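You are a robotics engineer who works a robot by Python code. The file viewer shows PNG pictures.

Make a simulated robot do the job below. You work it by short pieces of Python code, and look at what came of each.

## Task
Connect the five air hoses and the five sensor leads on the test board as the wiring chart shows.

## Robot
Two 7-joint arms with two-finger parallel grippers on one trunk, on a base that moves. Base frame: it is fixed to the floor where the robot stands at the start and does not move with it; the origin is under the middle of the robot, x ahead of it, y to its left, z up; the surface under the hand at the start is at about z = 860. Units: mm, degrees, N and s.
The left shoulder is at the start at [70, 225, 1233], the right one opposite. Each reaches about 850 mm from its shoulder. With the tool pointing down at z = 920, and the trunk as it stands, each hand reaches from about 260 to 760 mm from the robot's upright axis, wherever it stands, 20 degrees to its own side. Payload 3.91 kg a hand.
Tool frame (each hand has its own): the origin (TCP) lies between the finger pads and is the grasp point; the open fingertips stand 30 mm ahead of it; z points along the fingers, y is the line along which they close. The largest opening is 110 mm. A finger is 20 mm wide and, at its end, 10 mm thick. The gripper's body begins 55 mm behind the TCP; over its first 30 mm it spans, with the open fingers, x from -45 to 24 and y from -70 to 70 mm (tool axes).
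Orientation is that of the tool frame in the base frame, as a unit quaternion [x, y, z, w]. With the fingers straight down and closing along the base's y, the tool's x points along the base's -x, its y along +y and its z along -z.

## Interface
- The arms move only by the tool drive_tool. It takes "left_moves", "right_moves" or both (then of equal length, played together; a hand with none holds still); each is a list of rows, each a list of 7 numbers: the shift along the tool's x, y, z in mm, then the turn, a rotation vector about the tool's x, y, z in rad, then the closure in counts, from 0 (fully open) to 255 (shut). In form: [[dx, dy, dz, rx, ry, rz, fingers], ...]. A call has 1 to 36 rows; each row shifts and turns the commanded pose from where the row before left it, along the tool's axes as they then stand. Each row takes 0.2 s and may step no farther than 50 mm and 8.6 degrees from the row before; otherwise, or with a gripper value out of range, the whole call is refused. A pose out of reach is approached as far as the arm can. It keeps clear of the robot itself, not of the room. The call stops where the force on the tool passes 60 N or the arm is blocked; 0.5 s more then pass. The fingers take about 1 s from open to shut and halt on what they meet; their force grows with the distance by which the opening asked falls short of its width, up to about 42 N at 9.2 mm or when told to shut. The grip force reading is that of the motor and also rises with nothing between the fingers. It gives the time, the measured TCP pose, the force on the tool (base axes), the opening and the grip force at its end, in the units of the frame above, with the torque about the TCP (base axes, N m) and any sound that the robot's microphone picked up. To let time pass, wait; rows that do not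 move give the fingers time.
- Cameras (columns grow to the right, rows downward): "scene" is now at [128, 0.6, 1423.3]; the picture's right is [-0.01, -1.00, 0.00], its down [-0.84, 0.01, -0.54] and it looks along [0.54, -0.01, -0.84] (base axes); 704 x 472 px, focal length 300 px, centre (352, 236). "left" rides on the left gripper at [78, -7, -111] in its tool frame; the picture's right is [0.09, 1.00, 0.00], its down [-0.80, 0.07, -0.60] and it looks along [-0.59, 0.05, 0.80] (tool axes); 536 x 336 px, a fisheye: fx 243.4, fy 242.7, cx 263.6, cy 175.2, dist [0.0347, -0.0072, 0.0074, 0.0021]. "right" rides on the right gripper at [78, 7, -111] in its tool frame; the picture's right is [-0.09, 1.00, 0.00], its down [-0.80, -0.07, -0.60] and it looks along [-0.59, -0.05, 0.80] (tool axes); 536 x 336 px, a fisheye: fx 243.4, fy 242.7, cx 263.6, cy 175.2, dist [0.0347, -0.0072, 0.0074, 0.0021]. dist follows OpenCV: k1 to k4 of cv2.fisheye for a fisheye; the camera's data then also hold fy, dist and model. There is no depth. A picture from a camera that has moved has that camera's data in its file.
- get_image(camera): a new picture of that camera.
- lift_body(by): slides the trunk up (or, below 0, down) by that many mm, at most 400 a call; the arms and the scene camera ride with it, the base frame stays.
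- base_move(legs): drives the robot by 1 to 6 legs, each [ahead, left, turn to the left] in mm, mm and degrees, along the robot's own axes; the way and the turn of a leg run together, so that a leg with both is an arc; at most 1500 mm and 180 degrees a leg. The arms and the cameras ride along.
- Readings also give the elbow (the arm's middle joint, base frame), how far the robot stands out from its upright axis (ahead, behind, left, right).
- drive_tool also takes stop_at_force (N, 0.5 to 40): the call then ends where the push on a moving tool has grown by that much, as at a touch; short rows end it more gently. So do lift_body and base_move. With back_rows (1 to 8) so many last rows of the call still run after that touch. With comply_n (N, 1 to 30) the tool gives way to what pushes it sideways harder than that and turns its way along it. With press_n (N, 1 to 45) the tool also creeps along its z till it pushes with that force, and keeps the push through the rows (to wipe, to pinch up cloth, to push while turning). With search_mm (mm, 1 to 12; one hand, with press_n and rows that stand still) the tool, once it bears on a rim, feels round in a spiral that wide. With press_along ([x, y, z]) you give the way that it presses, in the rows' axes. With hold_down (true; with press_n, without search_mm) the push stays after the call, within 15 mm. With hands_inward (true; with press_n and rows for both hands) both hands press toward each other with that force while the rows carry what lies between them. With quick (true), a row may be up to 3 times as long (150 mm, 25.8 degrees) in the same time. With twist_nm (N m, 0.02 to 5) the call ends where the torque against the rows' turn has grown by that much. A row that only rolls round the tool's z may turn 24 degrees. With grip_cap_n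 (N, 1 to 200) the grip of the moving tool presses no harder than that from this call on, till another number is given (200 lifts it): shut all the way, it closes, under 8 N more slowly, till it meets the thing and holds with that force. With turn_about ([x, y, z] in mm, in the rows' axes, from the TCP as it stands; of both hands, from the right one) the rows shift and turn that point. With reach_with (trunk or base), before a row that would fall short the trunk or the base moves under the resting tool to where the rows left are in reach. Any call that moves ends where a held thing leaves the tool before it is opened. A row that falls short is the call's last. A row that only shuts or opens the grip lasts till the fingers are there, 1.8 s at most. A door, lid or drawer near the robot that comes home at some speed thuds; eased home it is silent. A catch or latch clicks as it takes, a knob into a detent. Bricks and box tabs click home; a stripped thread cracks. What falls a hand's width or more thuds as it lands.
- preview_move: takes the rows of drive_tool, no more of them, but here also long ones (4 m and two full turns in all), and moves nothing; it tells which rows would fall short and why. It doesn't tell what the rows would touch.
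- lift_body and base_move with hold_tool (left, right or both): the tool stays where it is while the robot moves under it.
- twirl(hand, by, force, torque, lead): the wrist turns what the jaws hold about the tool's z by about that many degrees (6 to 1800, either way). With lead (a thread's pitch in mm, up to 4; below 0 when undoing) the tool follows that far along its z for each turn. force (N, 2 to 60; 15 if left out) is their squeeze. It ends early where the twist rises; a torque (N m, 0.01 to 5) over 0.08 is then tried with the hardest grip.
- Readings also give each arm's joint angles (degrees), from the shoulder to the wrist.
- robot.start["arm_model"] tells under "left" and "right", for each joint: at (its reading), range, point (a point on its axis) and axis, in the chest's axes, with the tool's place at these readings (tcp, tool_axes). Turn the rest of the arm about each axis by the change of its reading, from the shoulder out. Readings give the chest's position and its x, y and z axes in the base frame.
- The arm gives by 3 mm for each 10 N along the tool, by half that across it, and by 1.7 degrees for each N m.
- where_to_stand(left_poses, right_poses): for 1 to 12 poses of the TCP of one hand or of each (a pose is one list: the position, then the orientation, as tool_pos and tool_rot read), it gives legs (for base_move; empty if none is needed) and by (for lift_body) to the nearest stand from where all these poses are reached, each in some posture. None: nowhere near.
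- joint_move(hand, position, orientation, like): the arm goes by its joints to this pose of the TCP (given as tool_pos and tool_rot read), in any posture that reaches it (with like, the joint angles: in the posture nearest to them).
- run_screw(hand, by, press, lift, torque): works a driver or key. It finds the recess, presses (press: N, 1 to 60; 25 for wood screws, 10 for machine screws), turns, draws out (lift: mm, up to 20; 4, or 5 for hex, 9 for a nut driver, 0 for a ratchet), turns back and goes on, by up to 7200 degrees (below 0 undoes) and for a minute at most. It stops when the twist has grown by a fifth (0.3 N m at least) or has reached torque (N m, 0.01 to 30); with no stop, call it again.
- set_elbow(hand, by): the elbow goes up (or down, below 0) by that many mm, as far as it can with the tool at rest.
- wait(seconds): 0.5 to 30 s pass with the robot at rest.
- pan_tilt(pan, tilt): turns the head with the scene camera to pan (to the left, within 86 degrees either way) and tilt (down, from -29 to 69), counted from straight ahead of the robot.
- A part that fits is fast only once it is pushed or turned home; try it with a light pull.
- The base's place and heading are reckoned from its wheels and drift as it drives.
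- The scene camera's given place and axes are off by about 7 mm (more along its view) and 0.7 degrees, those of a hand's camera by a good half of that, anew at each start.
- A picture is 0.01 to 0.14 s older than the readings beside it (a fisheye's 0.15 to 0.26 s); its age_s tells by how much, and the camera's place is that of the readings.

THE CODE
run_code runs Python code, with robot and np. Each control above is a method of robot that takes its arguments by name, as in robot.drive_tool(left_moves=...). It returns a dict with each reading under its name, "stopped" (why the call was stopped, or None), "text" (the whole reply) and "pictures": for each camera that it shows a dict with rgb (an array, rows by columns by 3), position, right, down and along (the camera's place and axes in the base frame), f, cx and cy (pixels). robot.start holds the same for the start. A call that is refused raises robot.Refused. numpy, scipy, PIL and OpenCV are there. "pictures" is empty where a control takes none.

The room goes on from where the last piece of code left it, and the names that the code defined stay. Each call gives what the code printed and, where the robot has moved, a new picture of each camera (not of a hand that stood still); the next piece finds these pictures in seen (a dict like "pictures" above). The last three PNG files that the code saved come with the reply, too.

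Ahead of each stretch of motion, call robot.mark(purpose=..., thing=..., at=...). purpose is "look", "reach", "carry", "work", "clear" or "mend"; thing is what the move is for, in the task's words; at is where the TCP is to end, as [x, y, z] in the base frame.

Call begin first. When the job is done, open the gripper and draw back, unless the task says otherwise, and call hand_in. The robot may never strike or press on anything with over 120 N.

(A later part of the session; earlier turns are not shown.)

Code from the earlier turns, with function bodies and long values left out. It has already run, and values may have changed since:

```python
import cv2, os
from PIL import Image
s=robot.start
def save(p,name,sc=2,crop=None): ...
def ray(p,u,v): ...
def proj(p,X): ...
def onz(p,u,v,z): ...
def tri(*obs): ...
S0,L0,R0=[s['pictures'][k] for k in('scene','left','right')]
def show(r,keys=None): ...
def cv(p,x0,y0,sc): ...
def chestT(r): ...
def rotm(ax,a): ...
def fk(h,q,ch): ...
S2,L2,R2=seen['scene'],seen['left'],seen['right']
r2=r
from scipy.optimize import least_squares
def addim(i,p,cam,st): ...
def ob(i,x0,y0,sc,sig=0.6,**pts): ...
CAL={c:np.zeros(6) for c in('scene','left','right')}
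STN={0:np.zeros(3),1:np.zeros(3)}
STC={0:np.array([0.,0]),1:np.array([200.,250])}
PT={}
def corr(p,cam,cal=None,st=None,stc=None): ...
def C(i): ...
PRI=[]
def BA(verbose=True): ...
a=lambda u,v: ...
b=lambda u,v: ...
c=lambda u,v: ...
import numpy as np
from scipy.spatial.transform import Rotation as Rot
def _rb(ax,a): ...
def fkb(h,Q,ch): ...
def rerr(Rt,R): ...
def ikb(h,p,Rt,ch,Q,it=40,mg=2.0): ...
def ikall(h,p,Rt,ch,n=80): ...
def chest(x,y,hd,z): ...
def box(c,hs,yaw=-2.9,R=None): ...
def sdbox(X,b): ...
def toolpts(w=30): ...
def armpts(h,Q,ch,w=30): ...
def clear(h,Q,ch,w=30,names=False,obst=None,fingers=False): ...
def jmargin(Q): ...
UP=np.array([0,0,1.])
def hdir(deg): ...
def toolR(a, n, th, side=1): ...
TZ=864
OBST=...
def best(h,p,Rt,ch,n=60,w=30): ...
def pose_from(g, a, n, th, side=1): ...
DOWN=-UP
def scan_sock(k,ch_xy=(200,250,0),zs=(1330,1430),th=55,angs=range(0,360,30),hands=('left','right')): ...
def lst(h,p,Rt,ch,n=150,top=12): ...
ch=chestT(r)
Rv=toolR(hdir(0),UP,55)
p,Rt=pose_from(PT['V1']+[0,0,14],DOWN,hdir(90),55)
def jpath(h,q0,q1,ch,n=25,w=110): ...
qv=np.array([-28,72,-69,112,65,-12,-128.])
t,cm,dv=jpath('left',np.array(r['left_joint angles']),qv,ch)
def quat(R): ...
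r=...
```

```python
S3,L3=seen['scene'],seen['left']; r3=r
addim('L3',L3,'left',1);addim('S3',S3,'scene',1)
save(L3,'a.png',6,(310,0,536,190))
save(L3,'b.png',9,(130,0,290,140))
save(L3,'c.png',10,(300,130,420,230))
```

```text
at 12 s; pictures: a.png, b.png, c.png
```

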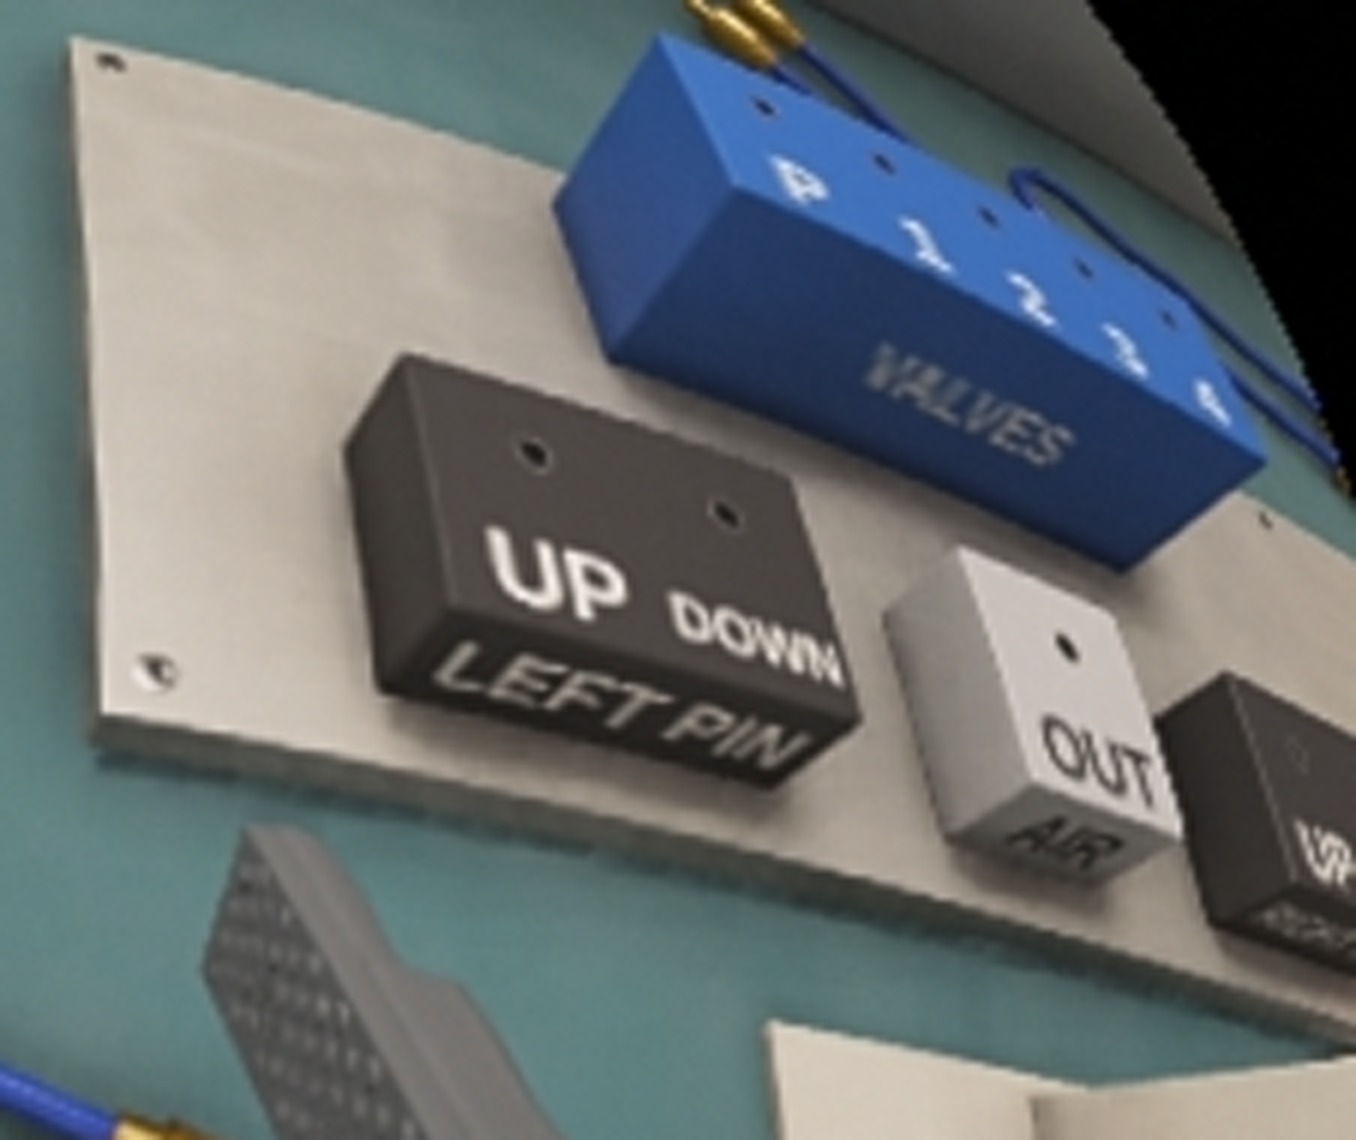

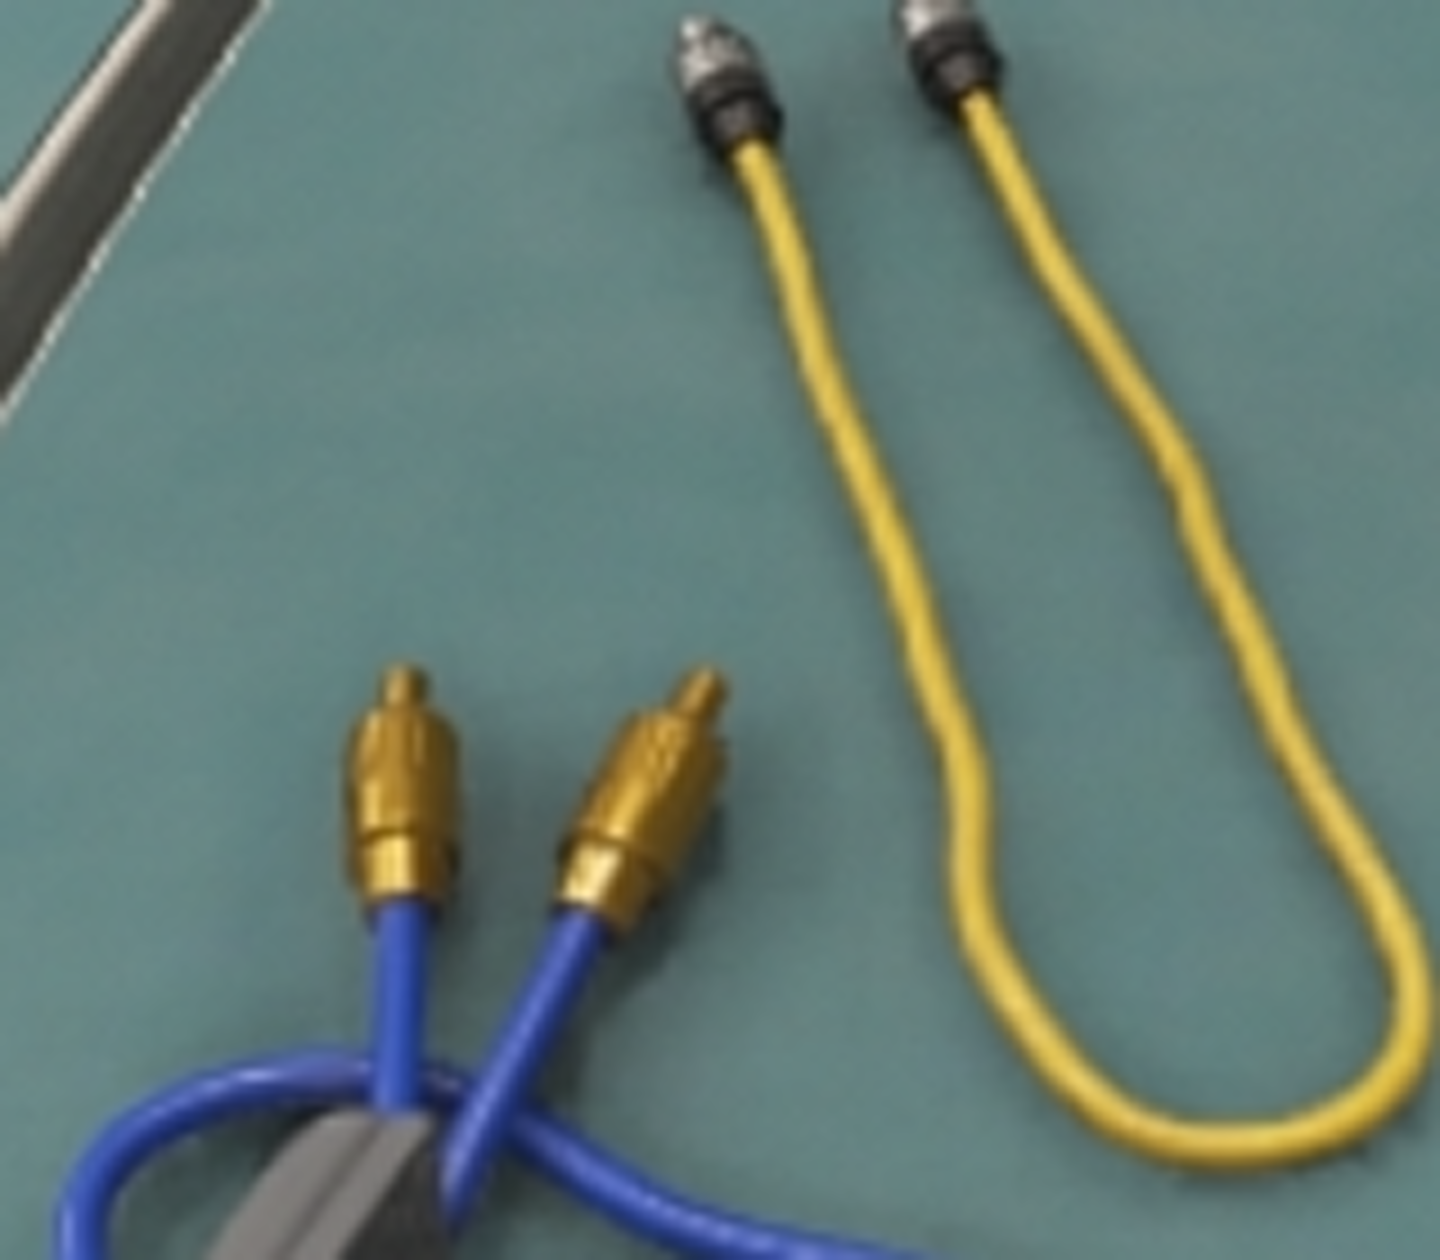

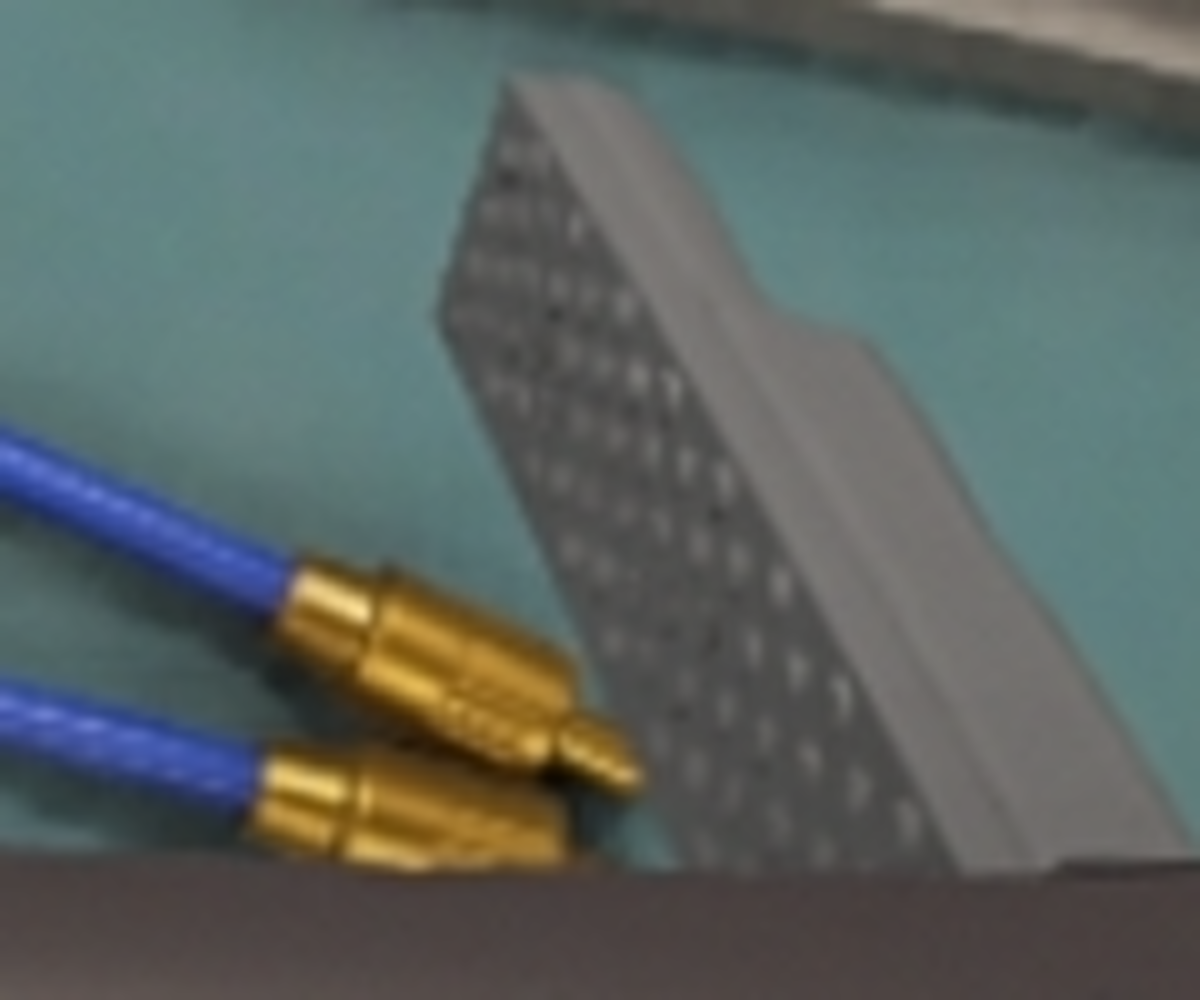

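```python
ob('L3',310,0,6,P=(765,105),V1=(884,162),V2=(989,215),V3=(1084,267),V4=(1168,317),AU=(533,453),AD=(726,514),OUT=(1068,648),BU=(1296,754),sBL=(110,64),sFL=(155,672),bBL=(72,37),bFL=(103,713),sBM=(1265,518),sig=0.4)
def toolT(r,h): return np.array(r[h+'_tool_pos'],float),Rot.from_quat(r[h+'_tool_rot']).as_matrix()
def camintool(p,r,h):
    t,R=toolT(r,h);q=dict(p);q['position']=R.T@(p['position']-t)
    for k in('right','down','along'): q[k]=R.T@p[k]
    return q
for p_,r_,h in((L0,s,'left'),(L2,r2,'left'),(L3,r3,'left'),(R0,s,'right'),(R2,r2,'right')):
    q=camintool(p_,r_,h);print(h,q['position'],np.round(q['right'],3).tolist(),np.round(q['down'],3).tolist(),np.round(q['along'],3).tolist())
    print(proj(q,[[10,55,30],[-10,55,30],[10,-55,30],[-10,-55,30]]).ravel())
def tile(ims,name,sc):
    H=max(i.shape[0] for i in ims);ims=[np.pad(i,((0,H-i.shape[0]),(0,2),(0,0))) for i in ims]
    save(np.concatenate(ims,1),name,sc)
def gam(im,g=0.6): return (255*(im/255.)**g).astype(np.uint8)
tile([gam(L2['rgb'][115:175,150:200]),gam(L2['rgb'][115:175,330:380])],'a.png',14)
tile([gam(R2['rgb'][115:175,160:210]),gam(R2['rgb'][115:175,330:380])],'b.png',14)
tile([gam(R0['rgb'][115:175,160:210]),gam(R0['rgb'][115:175,330:380])],'c.png',14)
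```

```text
left [  78.3   -7.7 -111. ] [0.087, 0.996, -0.001] [-0.802, 0.07, -0.594] [-0.591, 0.052, 0.805]
[347.2 138.9 339.9 163.3 182.  125.9 184.5 152. ]
left [  77.   -7. -112.] [0.086, 0.996, -0.001] [-0.803, 0.068, -0.592] [-0.59, 0.051, 0.806]
[346.6 136.6 339.5 161.2 181.6 123.9 184.1 150. ]
left [  79.3   -7.  -112.7] [0.09, 0.996, 0.002] [-0.801, 0.073, -0.594] [-0.592, 0.052, 0.805]
[345.5 139.1 338.3 163.3 182.2 125.8 184.6 151.5]
right [  77.4    7.6 -113. ] [-0.087, 0.996, -0.002] [-0.8, -0.071, -0.595] [-0.593, -0.05, 0.804]
[344.  122.8 341.6 148.8 180.  136.  187.2 160.4]
right [  78.8    6.5 -112.3] [-0.089, 0.996, 0.0] [-0.8, -0.071, -0.596] [-0.593, -0.053, 0.803]
[346.4 125.  343.9 150.8 182.5 138.  189.6 162.3]
at 12 s; pictures: a.png, b.png, c.png
```

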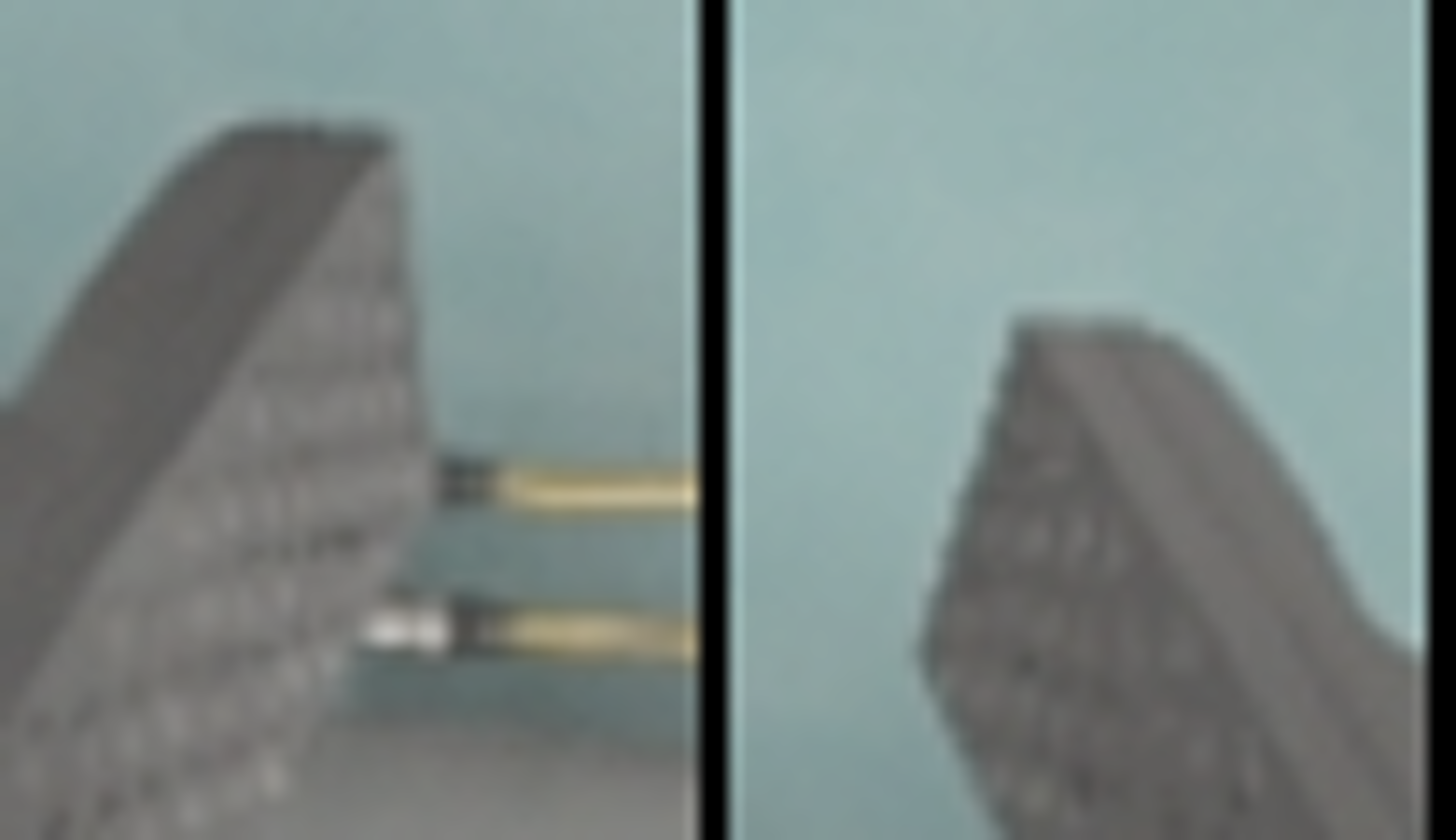

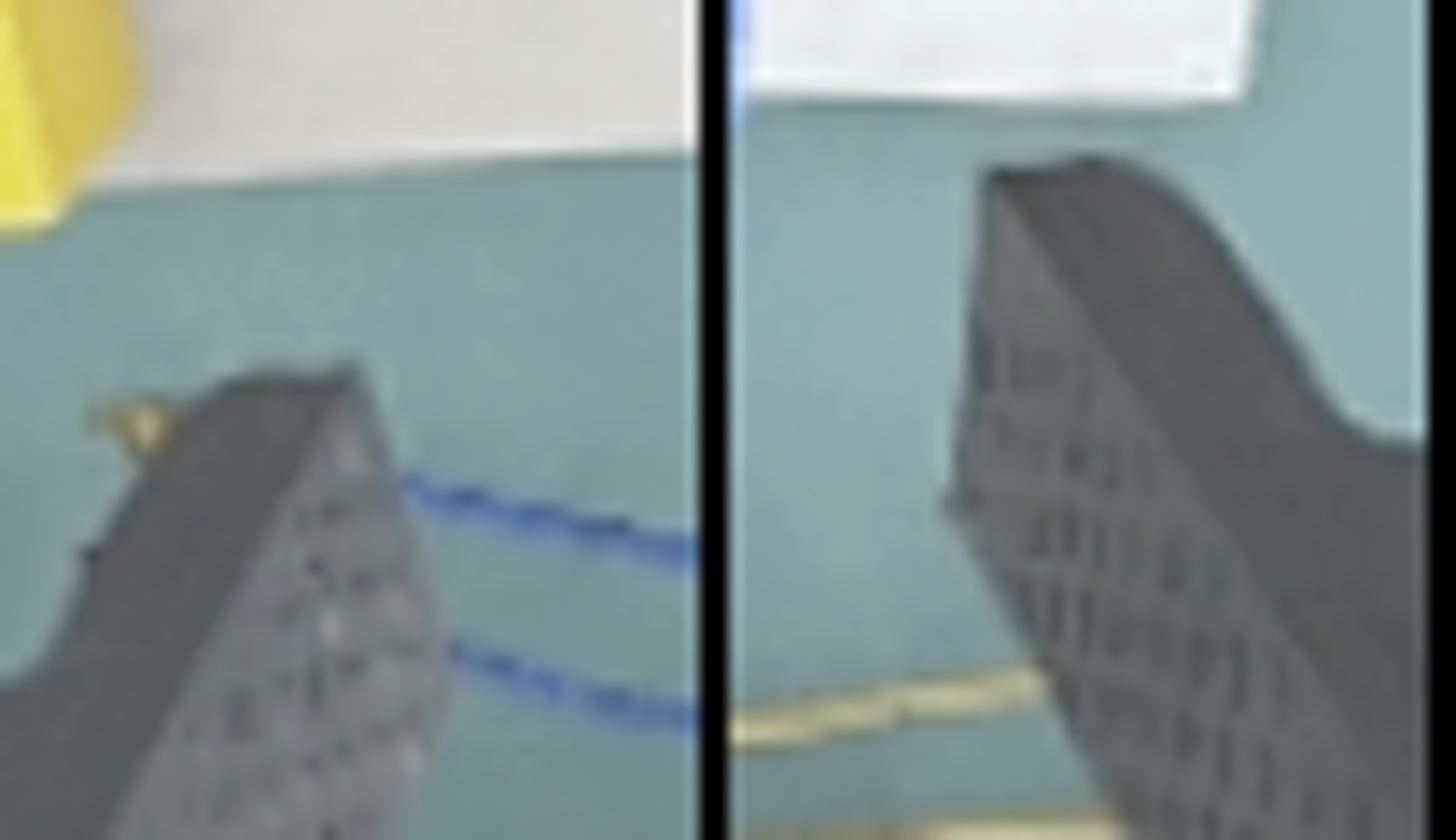

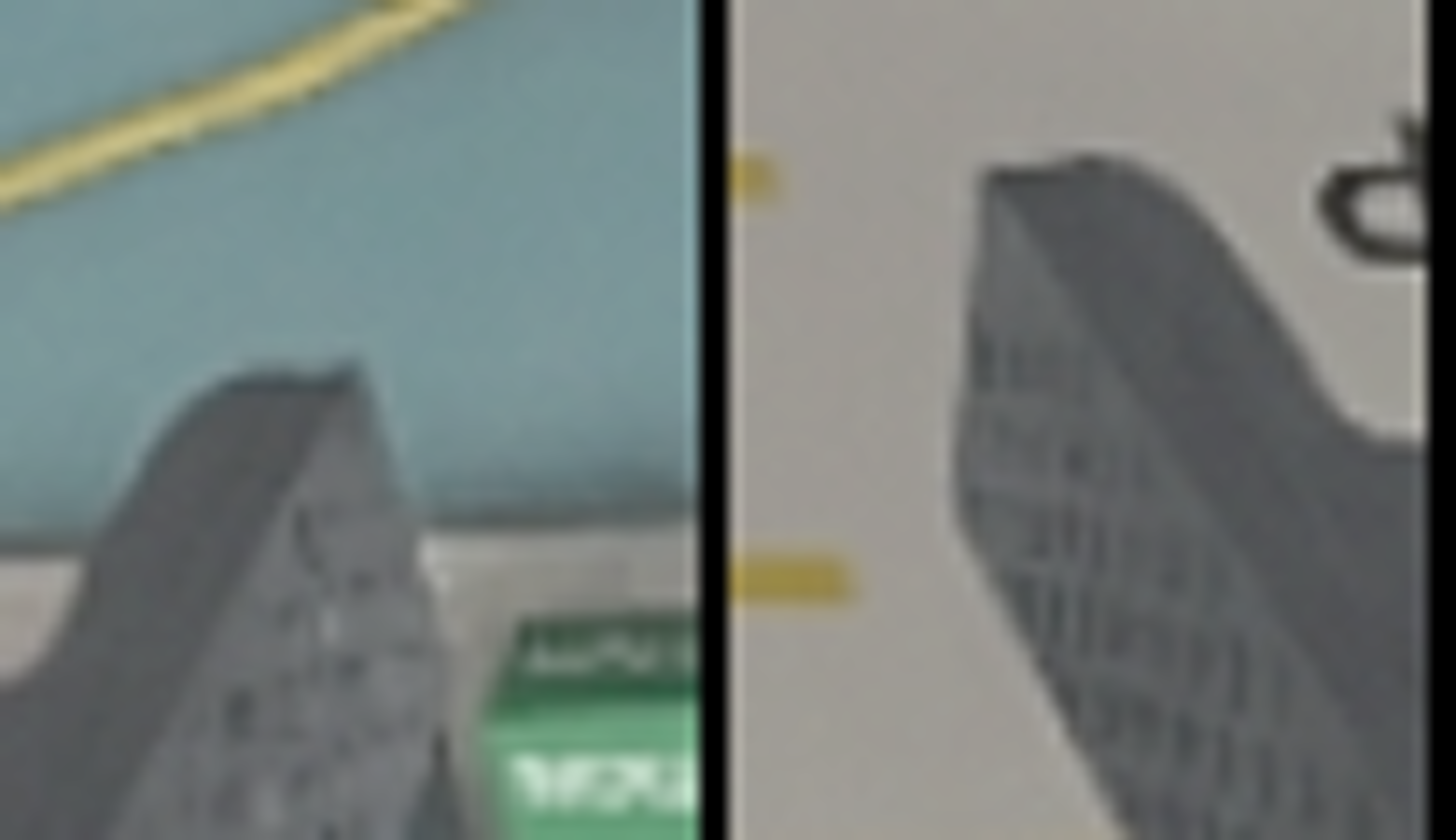

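```python
def mount(h):
    sg=1 if h=='left' else -1
    q={k:L0[k] for k in('f','fy','cx','cy','dist','model')}
    q.update(position=np.array([78,-7*sg,-111.3]),right=np.array([.0875*sg,.9962,0]),down=np.array([-.8015,.0704*sg,-.594]),along=np.array([-.5917,.052*sg,.8045]))
    return q
MT={h:mount(h) for h in('left','right')}
FC=np.array([[10,55,30],[-10,55,30],[10,-55,30],[-10,-55,30.]])
FO=dict(left=np.array([[350.2,137.1],[343.25,161.6],[177.9,123.3],[180.8,148.8]]),right=np.array([[347.5,126.5],[345.4,151.0],[185.4,140.1],[191.7,163.8]]))
def p_fing(D,cal): return np.concatenate([((proj(corr(MT[h],h,cal[h]),FC)-FO[h])/0.7).ravel() for h in('left','right')])
GR=[['P','V1','V2','V3','V4','X1','X2','X3','X4','X5'],['AU','AD','OUT','BU','BD','STOP','READER','STATION','TUNNEL','DOOR'],['sBL','sBM','sBR','sFL','sFM','sFR'],['bFL','bFR','bBL','bBR']]
def p_level(D,cal):
    out=[]
    for g in GR:
        z=np.array([D[k][2] for k in g]);out.append((z-z.mean())/0.5)
    return np.concatenate(out)
PRI[:]=[p_fing,p_level]
BA()
print(np.round(p_fing(PT,CAL)*.7,1))
for k,v in PT.items(): print(k,v,end='; ')
l=lambda u,v:(C('L3'),130+(u+.5)/9-.5,(v+.5)/9-.5)
a=lambda u,v:(C('S2'),150+(u+.5)/5-.5,185+(v+.5)/5-.5)
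b=lambda u,v:(C('L2'),(u+.5)/4.5-.5,(v+.5)/4.5-.5)
c=lambda u,v:(C('R2'),60+(u+.5)/4-.5,(v+.5)/4-.5)
print()
print(tri(l(404,680),a(183,664),b(1328,228),c(1455,289)))
print(tri(l(402,895),a(178,738),b(1319,163),c(1450,238)))
print(tri(l(712,682),a(262,664),b(1258,218),c(1413,286)))
print(tri(l(588,908),a(223,741),b(1278,155),c(1427,235)))
```

```text
scene [-5.06, -0.21, 3.28, -0.07, -0.63, -0.08] sd [1.56, 1.63, 1.14, 0.13, 0.13, 0.11]
left [0.23, -0.37, 7.36, -0.14, -0.18, -0.04] sd [0.32, 0.42, 0.61, 0.09, 0.06, 0.09]
right [-2.24, -0.14, -3.27, 0.09, -0.03, 0.3] sd [0.45, 0.43, 0.67, 0.11, 0.11, 0.09]
{0: [-1.25, -0.93, 0.13], 1: [0.0, 0.0, 0.0]}
S1 rms 0.27 []; L1 rms 0.50 []; R1 rms 0.53 []; S2 rms 0.35 []; L2 rms 0.35 []; R2 rms 0.32 []; S0 rms 0.60 []; L3 rms 0.15 []; 
[ 0.4 -0.7 -0.4  0.5 -0.  -0.5 -0.1  1.2 -0.1 -0.2 -0.4  0.8 -0.1 -0.4  0.7 -0.1]
cTL [ 448.1  375.3 1172.5]; cTR [ 423.8  -45.2 1170.7]; cBL [297.1 384.5 913.7]; X1 [ 656.4 -106.4  931.7]; X2 [ 654.2 -144.3  931.7]; X3 [ 652.1 -181.9  931.7]; X4 [ 649.9 -220.2  931.6]; X5 [ 647.6 -258.2  931.7]; P [681.7 352.8 931.8]; V1 [679.6 314.8 931.7]; V2 [677.5 277.  931.7]; V3 [675.2 239.  931.7]; V4 [672.9 201.1 931.7]; bFR [ 467.8 -401.   870.5]; bBL [728.4 503.9 870.6]; bBR [ 679.4 -416.2  870.4]; READER [540.9 -95.7 901.1]; STATION [ 537.1 -175.3  901.1]; TUNNEL [ 532.8 -255.7  901. ]; DOOR [ 528.1 -336.5  901.1]; sBL [719.6 494.7 870.7]; sBM [693.6  45.  871. ]; sBR [ 669.3 -404.7  870.8]; sFR [ 478.2 -392.8  870.8]; cBR [272.6 -37.1 908.7]; bFL [519.8 515.9 870.4]; AU [571.5 436.1 901. ]; AD [569.1 390.  901.1]; OUT [562.5 282.8 901.2]; BU [556.6 176.5 901.1]; BD [554.1 129.9 901.1]; sFL [529.1 505.9 870.9]; sFM [504.3  55.5 870.8]; STOP [546.2 -16.2 901.1]; 
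(array([569. , 683.2, 864.7]), [0.8, 1.1, 1.0, 0.9])
(array([531.3, 672.7, 867.7]), [1.0, 0.8, 0.3, 1.5])
(array([568.1, 642.9, 866.3]), [0.9, 1.5, 1.4, 1.6])
(array([529.6, 649.8, 869.2]), [0.7, 0.5, 0.5, 0.3])
at 12 s; pictures: none, as the robot has not moved
```

```python
lib2='''
from scipy.interpolate import PchipInterpolator,CubicSpline
from scipy.spatial.transform import Slerp
from scipy.ndimage import gaussian_filter1d
def cnt(w): return float(np.clip(round(255*(1-w/110.)),0,255))
def W2B(p,R=None):
    st=STN[ST];c3=np.array([*STC[ST],0]);Rz=rotm([0,0,1],np.radians(st[2]))
    q=Rz.T@(np.asarray(p,float)-c3-np.array([st[0],st[1],0]))+c3
    return q if R is None else (q,Rz.T@R)
def B2W(p,R=None):
    st=STN[ST];c3=np.array([*STC[ST],0]);Rz=rotm([0,0,1],np.radians(st[2]))
    q=Rz@(np.asarray(p,float)-c3)+c3+np.array([st[0],st[1],0])
    return q if R is None else (q,Rz@R)
def cur(h): return B2W(*toolT(r,h))
def chw(): return B2W(*chestT(r))
def sample(p0,R0,wps,v=35,w=7.5,rnd=0.35,n=None):
    P=[p0]+[np.asarray(x[0],float) for x in wps];Rs=Rot.from_matrix([R0]+[x[1] for x in wps])
    d=[max(np.linalg.norm(P[i+1]-P[i])/v,np.degrees((Rs[i+1]*Rs[i].inv()).magnitude())/w,0.3) for i in range(len(wps))]
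    T=np.r_[0,np.cumsum(d)];tt=np.linspace(0,T[-1],400)
    X=np.stack([np.interp(tt,T,np.array(P)[:,k]) for k in range(3)],1);Qq=Slerp(T,Rs)(tt).as_quat()
    for i in range(1,len(Qq)):
        if Qq[i]@Qq[i-1]<0: Qq[i]*=-1
    if len(wps)>1 and rnd>0:
        sg=min(rnd*min(d),1.2)/T[-1]*400;m=int(4*sg)+2;m=min(m,398)
        def sm(Y):
            Z=np.concatenate([2*Y[0]-Y[m:0:-1],Y,2*Y[-1]-Y[-2:-m-2:-1]]);return gaussian_filter1d(Z,sg,axis=0)[m:m+400]
        X=sm(X);Qq=sm(Qq)
    N=n or int(np.ceil(T[-1]+1.5))
    vel=np.minimum(1,np.minimum((np.arange(N)+1)/2.2,(N-np.arange(N))/2.6));u=np.cumsum(vel)/vel.sum()*T[-1]
    Ps=np.stack([np.interp(u,tt,X[:,k]) for k in range(3)],1)
    Rq=Rot.from_quat(np.stack([np.interp(u,tt,Qq[:,k]) for k in range(4)],1)).as_matrix()
    Ps[-1]=P[-1];Rq[-1]=wps[-1][1]
    return Ps,Rq
def torows(p0,R0,Ps,Rq,g):
    rows=[];p,R=p0,R0;g=np.broadcast_to(g,(len(Ps),))
    for P_,R_,g_ in zip(Ps,Rq,g):
        rows.append([*(R.T@(P_-p)).tolist(),*Rot.from_matrix(R.T@R_).as_rotvec().tolist(),float(g_)]);p,R=P_,R_
    return rows
def simq(h,q0,Ps,Rq,ch,k=0.0):
    Q=[];q=np.array(q0,float)[None];OK=[]
    for p,R in zip(Ps,Rq):
        q,ok=ikb(h,p,R,ch,q,it=16,mg=0.5);Q.append(q[0]);OK.append(ok[0])
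    return np.array(Q),np.array(OK)
GRIP=dict(left=0.,right=0.)
def plan(h,wps,w=None,verbose=True,**kw):
    p0,R0=cur(h);Ps,Rq=sample(p0,R0,wps,**kw)
    g=GRIP[h] if w is None else (cnt(w) if w>0 else 255.)
    rows=torows(p0,R0,Ps,Rq,g)
    Q,OK=simq(h,r[h+'_joint angles'],Ps,Rq,chw())
    cl,nm=clear(h,Q,chw(),30,True);jm=jmargin(Q)
    if verbose: print('plan',len(rows),'rows ok',OK.all(),'clear %.0f %s@%d'%(cl.min(),nm[cl.argmin()],cl.argmin()),'jm %.0f'%jm.min(),'qend',np.round(Q[-1]).astype(int))
    return dict(h=h,rows=rows,ok=OK.all(),cl=cl.min(),Q=Q,Ps=Ps,Rq=Rq,g=g)
def brief(h):
    p,R=cur(h);print(h,'t',r['clock'],'stop',r['stopped'],'pos',p,'F',r[h+'_ft_force'],'w',r[h+'_width'],'gf',r[h+'_gripper_force'],'q',np.round(r[h+'_joint angles']).astype(int),'elb',r[h+'_elbow'],'chest z',r['chest position'][2],{k:v for k,v in r.items() if 'sound' in k or 'heard' in k or 'mean' in k})
def run(pl,check=True,**kw):
    global r
    h=pl['h']
    if check:
        pv=robot.preview_move(**{h+'_moves':pl['rows'][:36]})
        if 'short' in pv['text'] and 'would fall short' in pv['text']: print('PREVIEW',pv['text']);return False
        if pl['cl']<5: print('too close');return False
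    for i in range(0,len(pl['rows']),36):
        r=robot.drive_tool(**{h+'_moves':pl['rows'][i:i+36]},**kw)
        if r['stopped']: break
    GRIP[h]=pl['rows'][-1][6];brief(h)
    p,R=cur(h);print('  err',p-pl['Ps'][-1],'rot',np.degrees(Rot.from_matrix(R@pl['Rq'][-1].T).as_rotvec()))
    return not r['stopped']
def mark(pu,th,p): robot.mark(purpose=pu,thing=th,at=[float(round(x,1)) for x in W2B(p)])
def grasp_pose(tip,a,th=55,back=23.5,side=1,zc=None,eps=0.7):
    # low finger corner 'back' mm behind the tip, eps above the surface zc
    a=np.array([a[0],a[1],0.]);a/=np.linalg.norm(a);R=toolR(a,UP,th,side)
    A_=np.asarray(tip,float)-back*a;A_[2]=(TZ if zc is None else zc)+eps
    return A_-R@np.array([-10*side,0,30]),R
'''
exec(lib2)
ST=1;TZ=860.5
def build_obst():
    global OBST
    cn=np.cross(PT['cTL']-PT['cTR'],PT['cTL']-PT['cBL']);cn/=np.linalg.norm(cn);cy=(PT['cTL']-PT['cTR']);cy/=np.linalg.norm(cy)
    OBST=dict(table=box((580,400,TZ-20),(360,1200,20)),wall=box((942+50,0,1300),(50,1500,600)),rwall=box((580,-720-50,1300),(800,50,600)),
     chart=box((PT['cTL']+PT['cTR']+PT['cBL']+PT['cBR'])/4,(4,214,156),R=np.stack([cn,cy,np.cross(cn,cy)],1)),
     foot=box((378,168,TZ+4),(92,212,6)),board=box((599,51,TZ+5),(106,460,5.5)),man=box((664,278,900),(32,100,32)),ybox=box((639,-181,900),(32,100,32)),
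     A=box((557,414,885),(31,46,16)),O=box((549,284,885),(31,27,16)),B=box((542,154,885),(31,46,16)),sens=box((524,-175,885),(31,195,16)))
build_obst()
pg,Rg=grasp_pose([569,683.2,865],hdir(15.5))
print(pg)
pl=plan('left',[(pg+np.array([0,0,28.]),Rg)],w=26,v=30)
mark('reach','air hose 1, first end',pg)
run(pl)
```

```text
[528.2 671.9 886.6]
plan 7 rows ok True clear 52 table@6 jm 21 qend [ -18   69  -60   98   49  -24 -108]
left t 13.6 stop None pos [526.  672.3 915.7] F [0.6, 0.6, -1.2] w 25.8 gf 0.0 q [ -18   69  -59   99   50  -24 -109] elb [238.6, 749.2, 1312.3] chest z 1430.8 {}
  err [-2.2  0.4  1.1] rot [-0.   0.2  0.2]
at 14 s; pictures: scene, left
```

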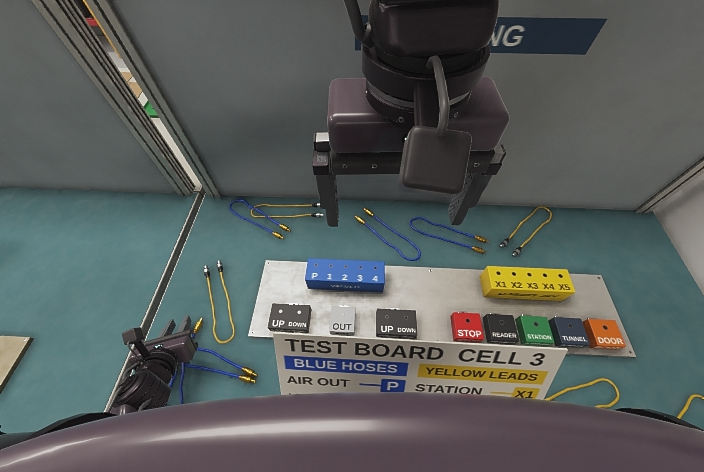

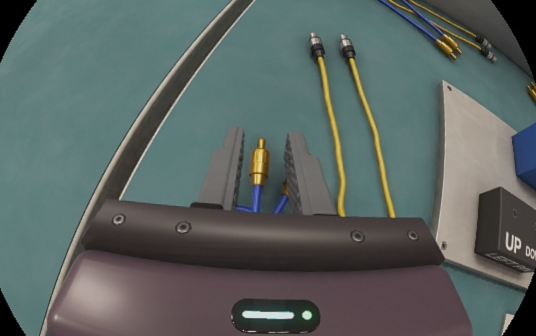

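```python
L4=seen['left'];addim('L4',L4,'left',1)
def cam(p,name): return corr(p,name,None,STN[ST],STC[ST])
def tcp_from_cam(p,h):
    m=MT[h];Rm=np.stack([m['right'],m['down'],m['along']],1);U,_,V=np.linalg.svd(Rm);Rm=U@V
    Rc=np.stack([p['right'],p['down'],p['along']],1);U,_,V=np.linalg.svd(Rc);Rc=U@V
    R=Rc@Rm.T;return B2W(p['position']-R@m['position'],R)
print(tcp_from_cam(L4,'left')[0],cur('left')[0],tcp_from_cam(L3,'left')[0],r3['left_tool_pos'])
save(L4,'a.png',12,(215,115,315,215))
save(L4,'b.png',10,(290,20,380,80))
save(L4,'c.png',5,(420,60,536,290))
```

```text
[526.9 671.4 915.9] [526.  672.3 915.7] [430.6 580.7 951.2] [431.0, 580.7, 949.3]
at 14 s; pictures: a.png, b.png, c.png
```

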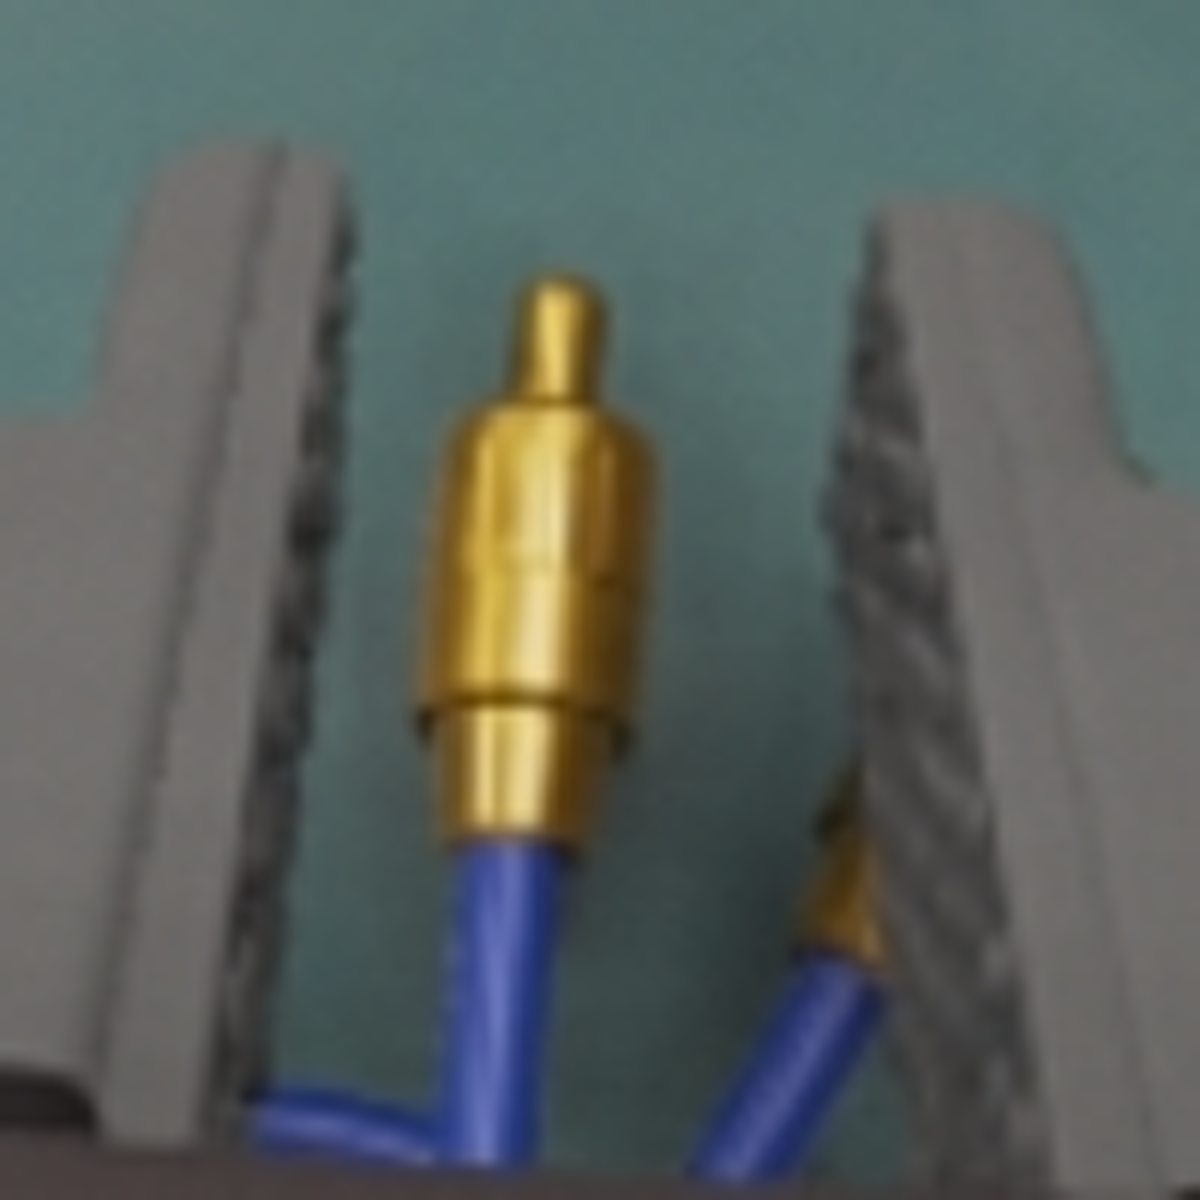

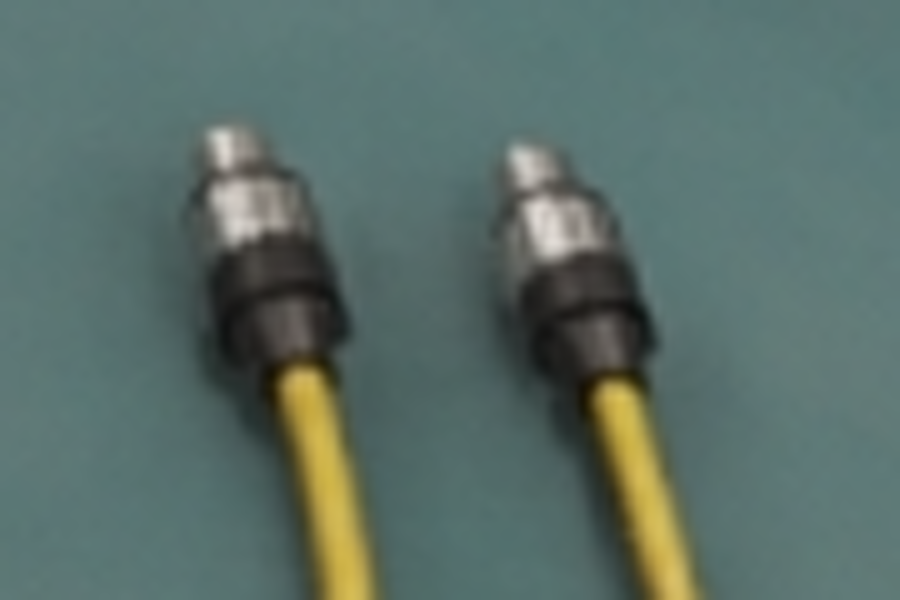

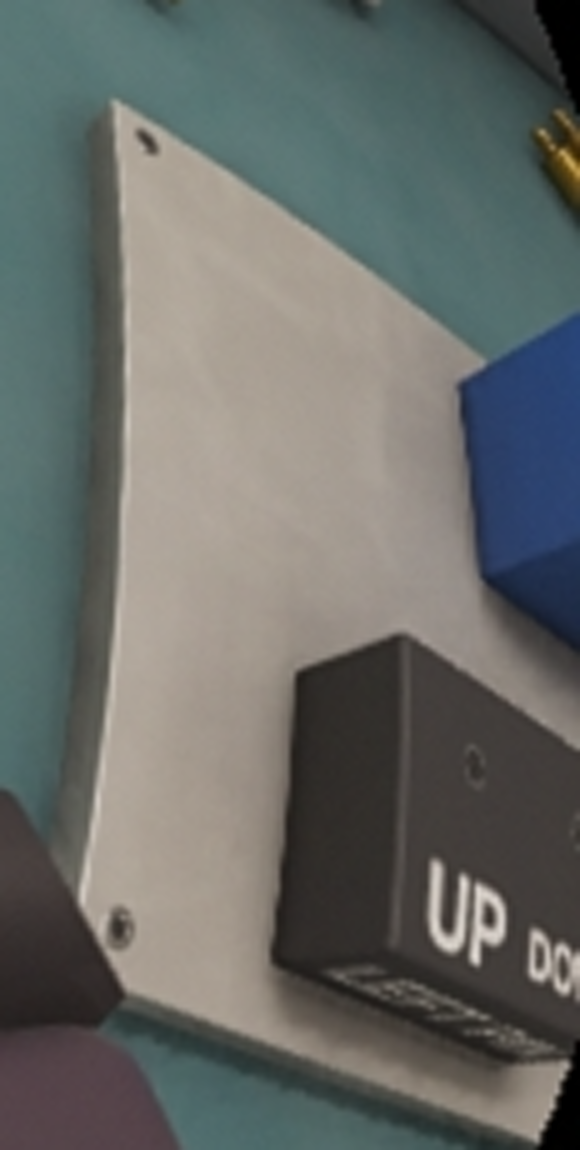

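```python
lib3='''
def frame(a):
    a=a/np.linalg.norm(a);u=np.cross(a,[0.3,0.2,1.]);u/=np.linalg.norm(u);return a,u,np.cross(a,u)
def segs2d(c,tip,a,prof):
    a,u,v=frame(a);t=np.linspace(0,2*np.pi,24,endpoint=False);circ=np.cos(t)[:,None]*u+np.sin(t)[:,None]*v
    return [proj(c,np.concatenate([tip-s0*a+r0*circ,tip-s1*a+r1*circ])) for s0,r0,s1,r1 in prof]
def render(c,tip,a,prof,roi,ss=6,blur=0.7):
    x0,y0,x1,y1=roi;m=np.zeros(((y1-y0)*ss,(x1-x0)*ss),np.uint8)
    for P in segs2d(c,tip,a,prof):
        Q=((P-[x0,y0]+.5)*ss-.5)*16;hl=cv2.convexHull(np.round(Q).astype(np.int32))
        cv2.fillConvexPoly(m,hl,255,cv2.LINE_8,4)
    m=cv2.resize(m.astype(np.float32)/255,(x1-x0,y1-y0),interpolation=cv2.INTER_AREA)
    return cv2.GaussianBlur(m,(0,0),blur)
def gold(im):
    f=im.astype(np.float32)+8;g=(f[...,0]-f[...,2])/(f[...,0]+f[...,2])
    return np.clip((g-0.03)/0.17,0,1)
def overlay(c,items,roi,name=None,sc=10,g=0.8,pts=None):
    x0,y0,x1,y1=roi;im=cv2.resize(gam(c['rgb'][y0:y1,x0:x1],g),None,fx=sc,fy=sc,interpolation=cv2.INTER_CUBIC)
    for tip,a,prof in items:
        for P in segs2d(c,np.asarray(tip,float),np.asarray(a,float),prof):
            Q=((P-[x0,y0]+.5)*sc-.5);hl=cv2.convexHull(np.round(Q).astype(np.int32));cv2.polylines(im,[hl],True,(255,0,0),1,cv2.LINE_AA)
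    if pts is not None:
        for P in proj(c,np.array(pts,float).reshape(-1,3)):
            Q=np.round((P-[x0,y0]+.5)*sc-.5).astype(int);cv2.drawMarker(im,(int(Q[0]),int(Q[1])),(255,0,255),cv2.MARKER_CROSS,14,1)
    if name: Image.fromarray(im).save(name)
    return im
def roi_of(c,tip,a,prof,m=8):
    P=np.concatenate(segs2d(c,tip,a,prof));H,W=c['rgb'].shape[:2]
    return (max(0,int(P[:,0].min()-m)),max(0,int(P[:,1].min()-m)),min(W,int(P[:,0].max()+m+1)),min(H,int(P[:,1].max()+m+1)))
def lm(f,x,step,it=25):
    x=np.array(x,float);step=np.array(step,float);e=f(x);lam=1e-3
    for k in range(it):
        J=np.stack([(f(x+np.eye(len(x))[i]*step)-f(x-np.eye(len(x))[i]*step))/2 for i in range(len(x))],1)
        H=J.T@J;imp=False
        for _ in range(6):
            d=-np.linalg.solve(H+lam*np.diag(np.diag(H)+1e-9),J.T@e);d*=min(1,8/max(np.abs(d).max(),1e-9));e2=f(x+d*step)
            if e2@e2<e@e: x=x+d*step;imp=(e@e-e2@e2)>1e-4*(e@e);e=e2;lam/=3;break
            lam*=5
        if not imp: break
    return x,e@e
def adir(yaw,pit): return np.array([np.cos(np.radians(pit))*np.cos(np.radians(yaw)),np.cos(np.radians(pit))*np.sin(np.radians(yaw)),np.sin(np.radians(pit))])
'''
exec(lib3)
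def hprof(d): 
    rp,lp,rb,lb,r1,r2_,ls=d
    return [(0,rp-.8,1,rp),(1,rp,lp,rp),(lp,rb,lp+lb,rb),(lp+lb,r1,lp+lb+ls,r2_)]
d0=[2.6,10,7,22,5.5,4.5,9]
tip0=np.array([569,683.2,865.]);views=[C('L4'),C('L3')]
rois=[roi_of(c_,tip0,adir(15.5,-4),hprof(d0),4) for c_ in views]
ms=[gold(c_['rgb'][ro[1]:ro[3],ro[0]:ro[2]]) for c_,ro in zip(views,rois)]
def f(x): return np.concatenate([(render(c_,x[:3],adir(x[3],x[4]),hprof(x[5:]),ro)-m).ravel() for c_,ro,m in zip(views,rois,ms)])
x,e=lm(f,[*tip0,15.5,-4,*d0],[.3,.3,.3,1,1]+[.2]*7)
print(x,e)
im=[overlay(c_,[(x[:3],adir(x[3],x[4]),hprof(x[5:]))],ro,sc=14) for c_,ro in zip(views,rois)]
tile(im+[cv2.resize(np.repeat((ms[0]*255).astype(np.uint8)[...,None],3,2),None,fx=14,fy=14)],'a.png',1)
```

```text
[570.3 684.4 861.2  14.4  -8.8   3.   12.9   7.1  19.    6.5   4.9   6.6] 28.269482
at 14 s; pictures: a.png
```

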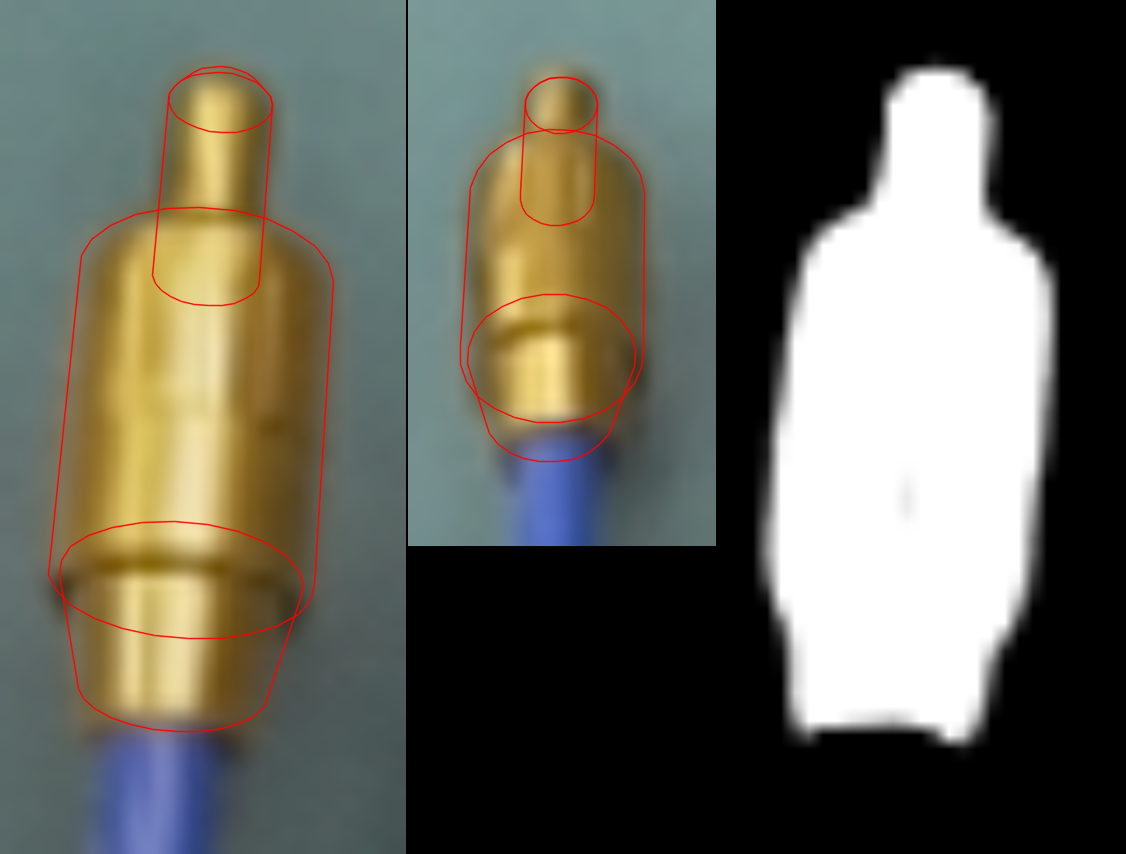

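```python
def zoom(x0,y0,sc): return lambda *P:np.array([(x0+(u+.5)/sc-.5,y0+(v+.5)/sc-.5) if u is not None else (np.nan,np.nan) for u,v in P])
def apex(c,tip,a,SR):
    X=tip-np.array(SR)[:,:1]*a;n=c['position']-X;n-=(n@a)[:,None]*a;n/=np.linalg.norm(n,axis=1)[:,None]
    return proj(c,X+np.array(SR)[:,1:]*n)
o4=zoom(215,115,12)((563,275),(548,403),(522,697),(510,837));o3=zoom(130,0,9)((404,662),(402,705),(398,832),(400,897))
def f(x):
    SR=[(0,2.2),(x[5],6.4),(x[6],6.6),(x[7],4.6)];a_=adir(x[3],x[4])
    return np.r_[(apex(C('L4'),x[:3],a_,SR)-o4).ravel(),(apex(C('L3'),x[:3],a_,SR)-o3).ravel(),(x[4]+4)/4]
o=least_squares(f,[*tip0,15,-4,10,32,41]);print(o.x,o.fun)
ob('L4',420,60,5,bBL=(113,99),sBL=(147,141),sFL=(120,928),AU=(474,766),sig=0.6)
BA()
o=least_squares(f,[*tip0,15,-4,10,32,41]);print(o.x,o.fun)
for k in('AD','AU','V1','bBL'):print(k,PT[k])
print(tri((C('L4'),*zoom(420,60,5)((88,125))[0]),(C('L3'),*zoom(310,0,6)((58,62))[0])))
```

```text
[569.9 684.3 862.7  13.8  -2.6  11.8  32.1  40.4] [ 0.1 -0.3  0.3 -0.2  0.   0.1 -0.1  0.1 -0.2  0.5 -0.1  0.4  0.1 -0.2 -0.1 -0.3  0.4]
scene [-5.05, 0.79, 1.85, 0.12, -0.4, -0.08] sd [1.6, 1.65, 1.12, 0.13, 0.12, 0.11]
left [0.37, -0.97, 7.17, -0.4, -0.27, -0.06] sd [0.32, 0.39, 0.62, 0.07, 0.06, 0.08]
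right [-1.39, -0.79, -3.44, -0.14, -0.35, 0.25] sd [0.42, 0.41, 0.68, 0.09, 0.09, 0.09]
{0: [-3.3, -1.6, 0.06], 1: [0.0, 0.0, 0.0]}
S1 rms 0.28 []; L1 rms 0.50 []; R1 rms 0.54 []; S2 rms 0.35 []; L2 rms 0.41 []; R2 rms 0.40 []; S0 rms 0.88 []; L3 rms 0.28 []; L4 rms 1.44 [('bBL', [1.7, -0.1]), ('sBL', [1.6, -0.2])]; 
[569.6 684.5 862.3  13.9  -2.6  11.8  32.1  40.4] [-0.  -0.2  0.2 -0.1 -0.1  0.2 -0.2  0.2 -0.1  0.3  0.   0.3  0.3 -0.3  0.1 -0.4  0.4]
AD [571.4 387.7 898. ]
AU [574.7 434.2 897.5]
V1 [682.7 312.1 928.9]
bBL [734.1 503.2 865.1]
(array([734.5, 504.5, 854.6]), [2.2, 2.2])
at 14 s; pictures: none, as the robot has not moved
```

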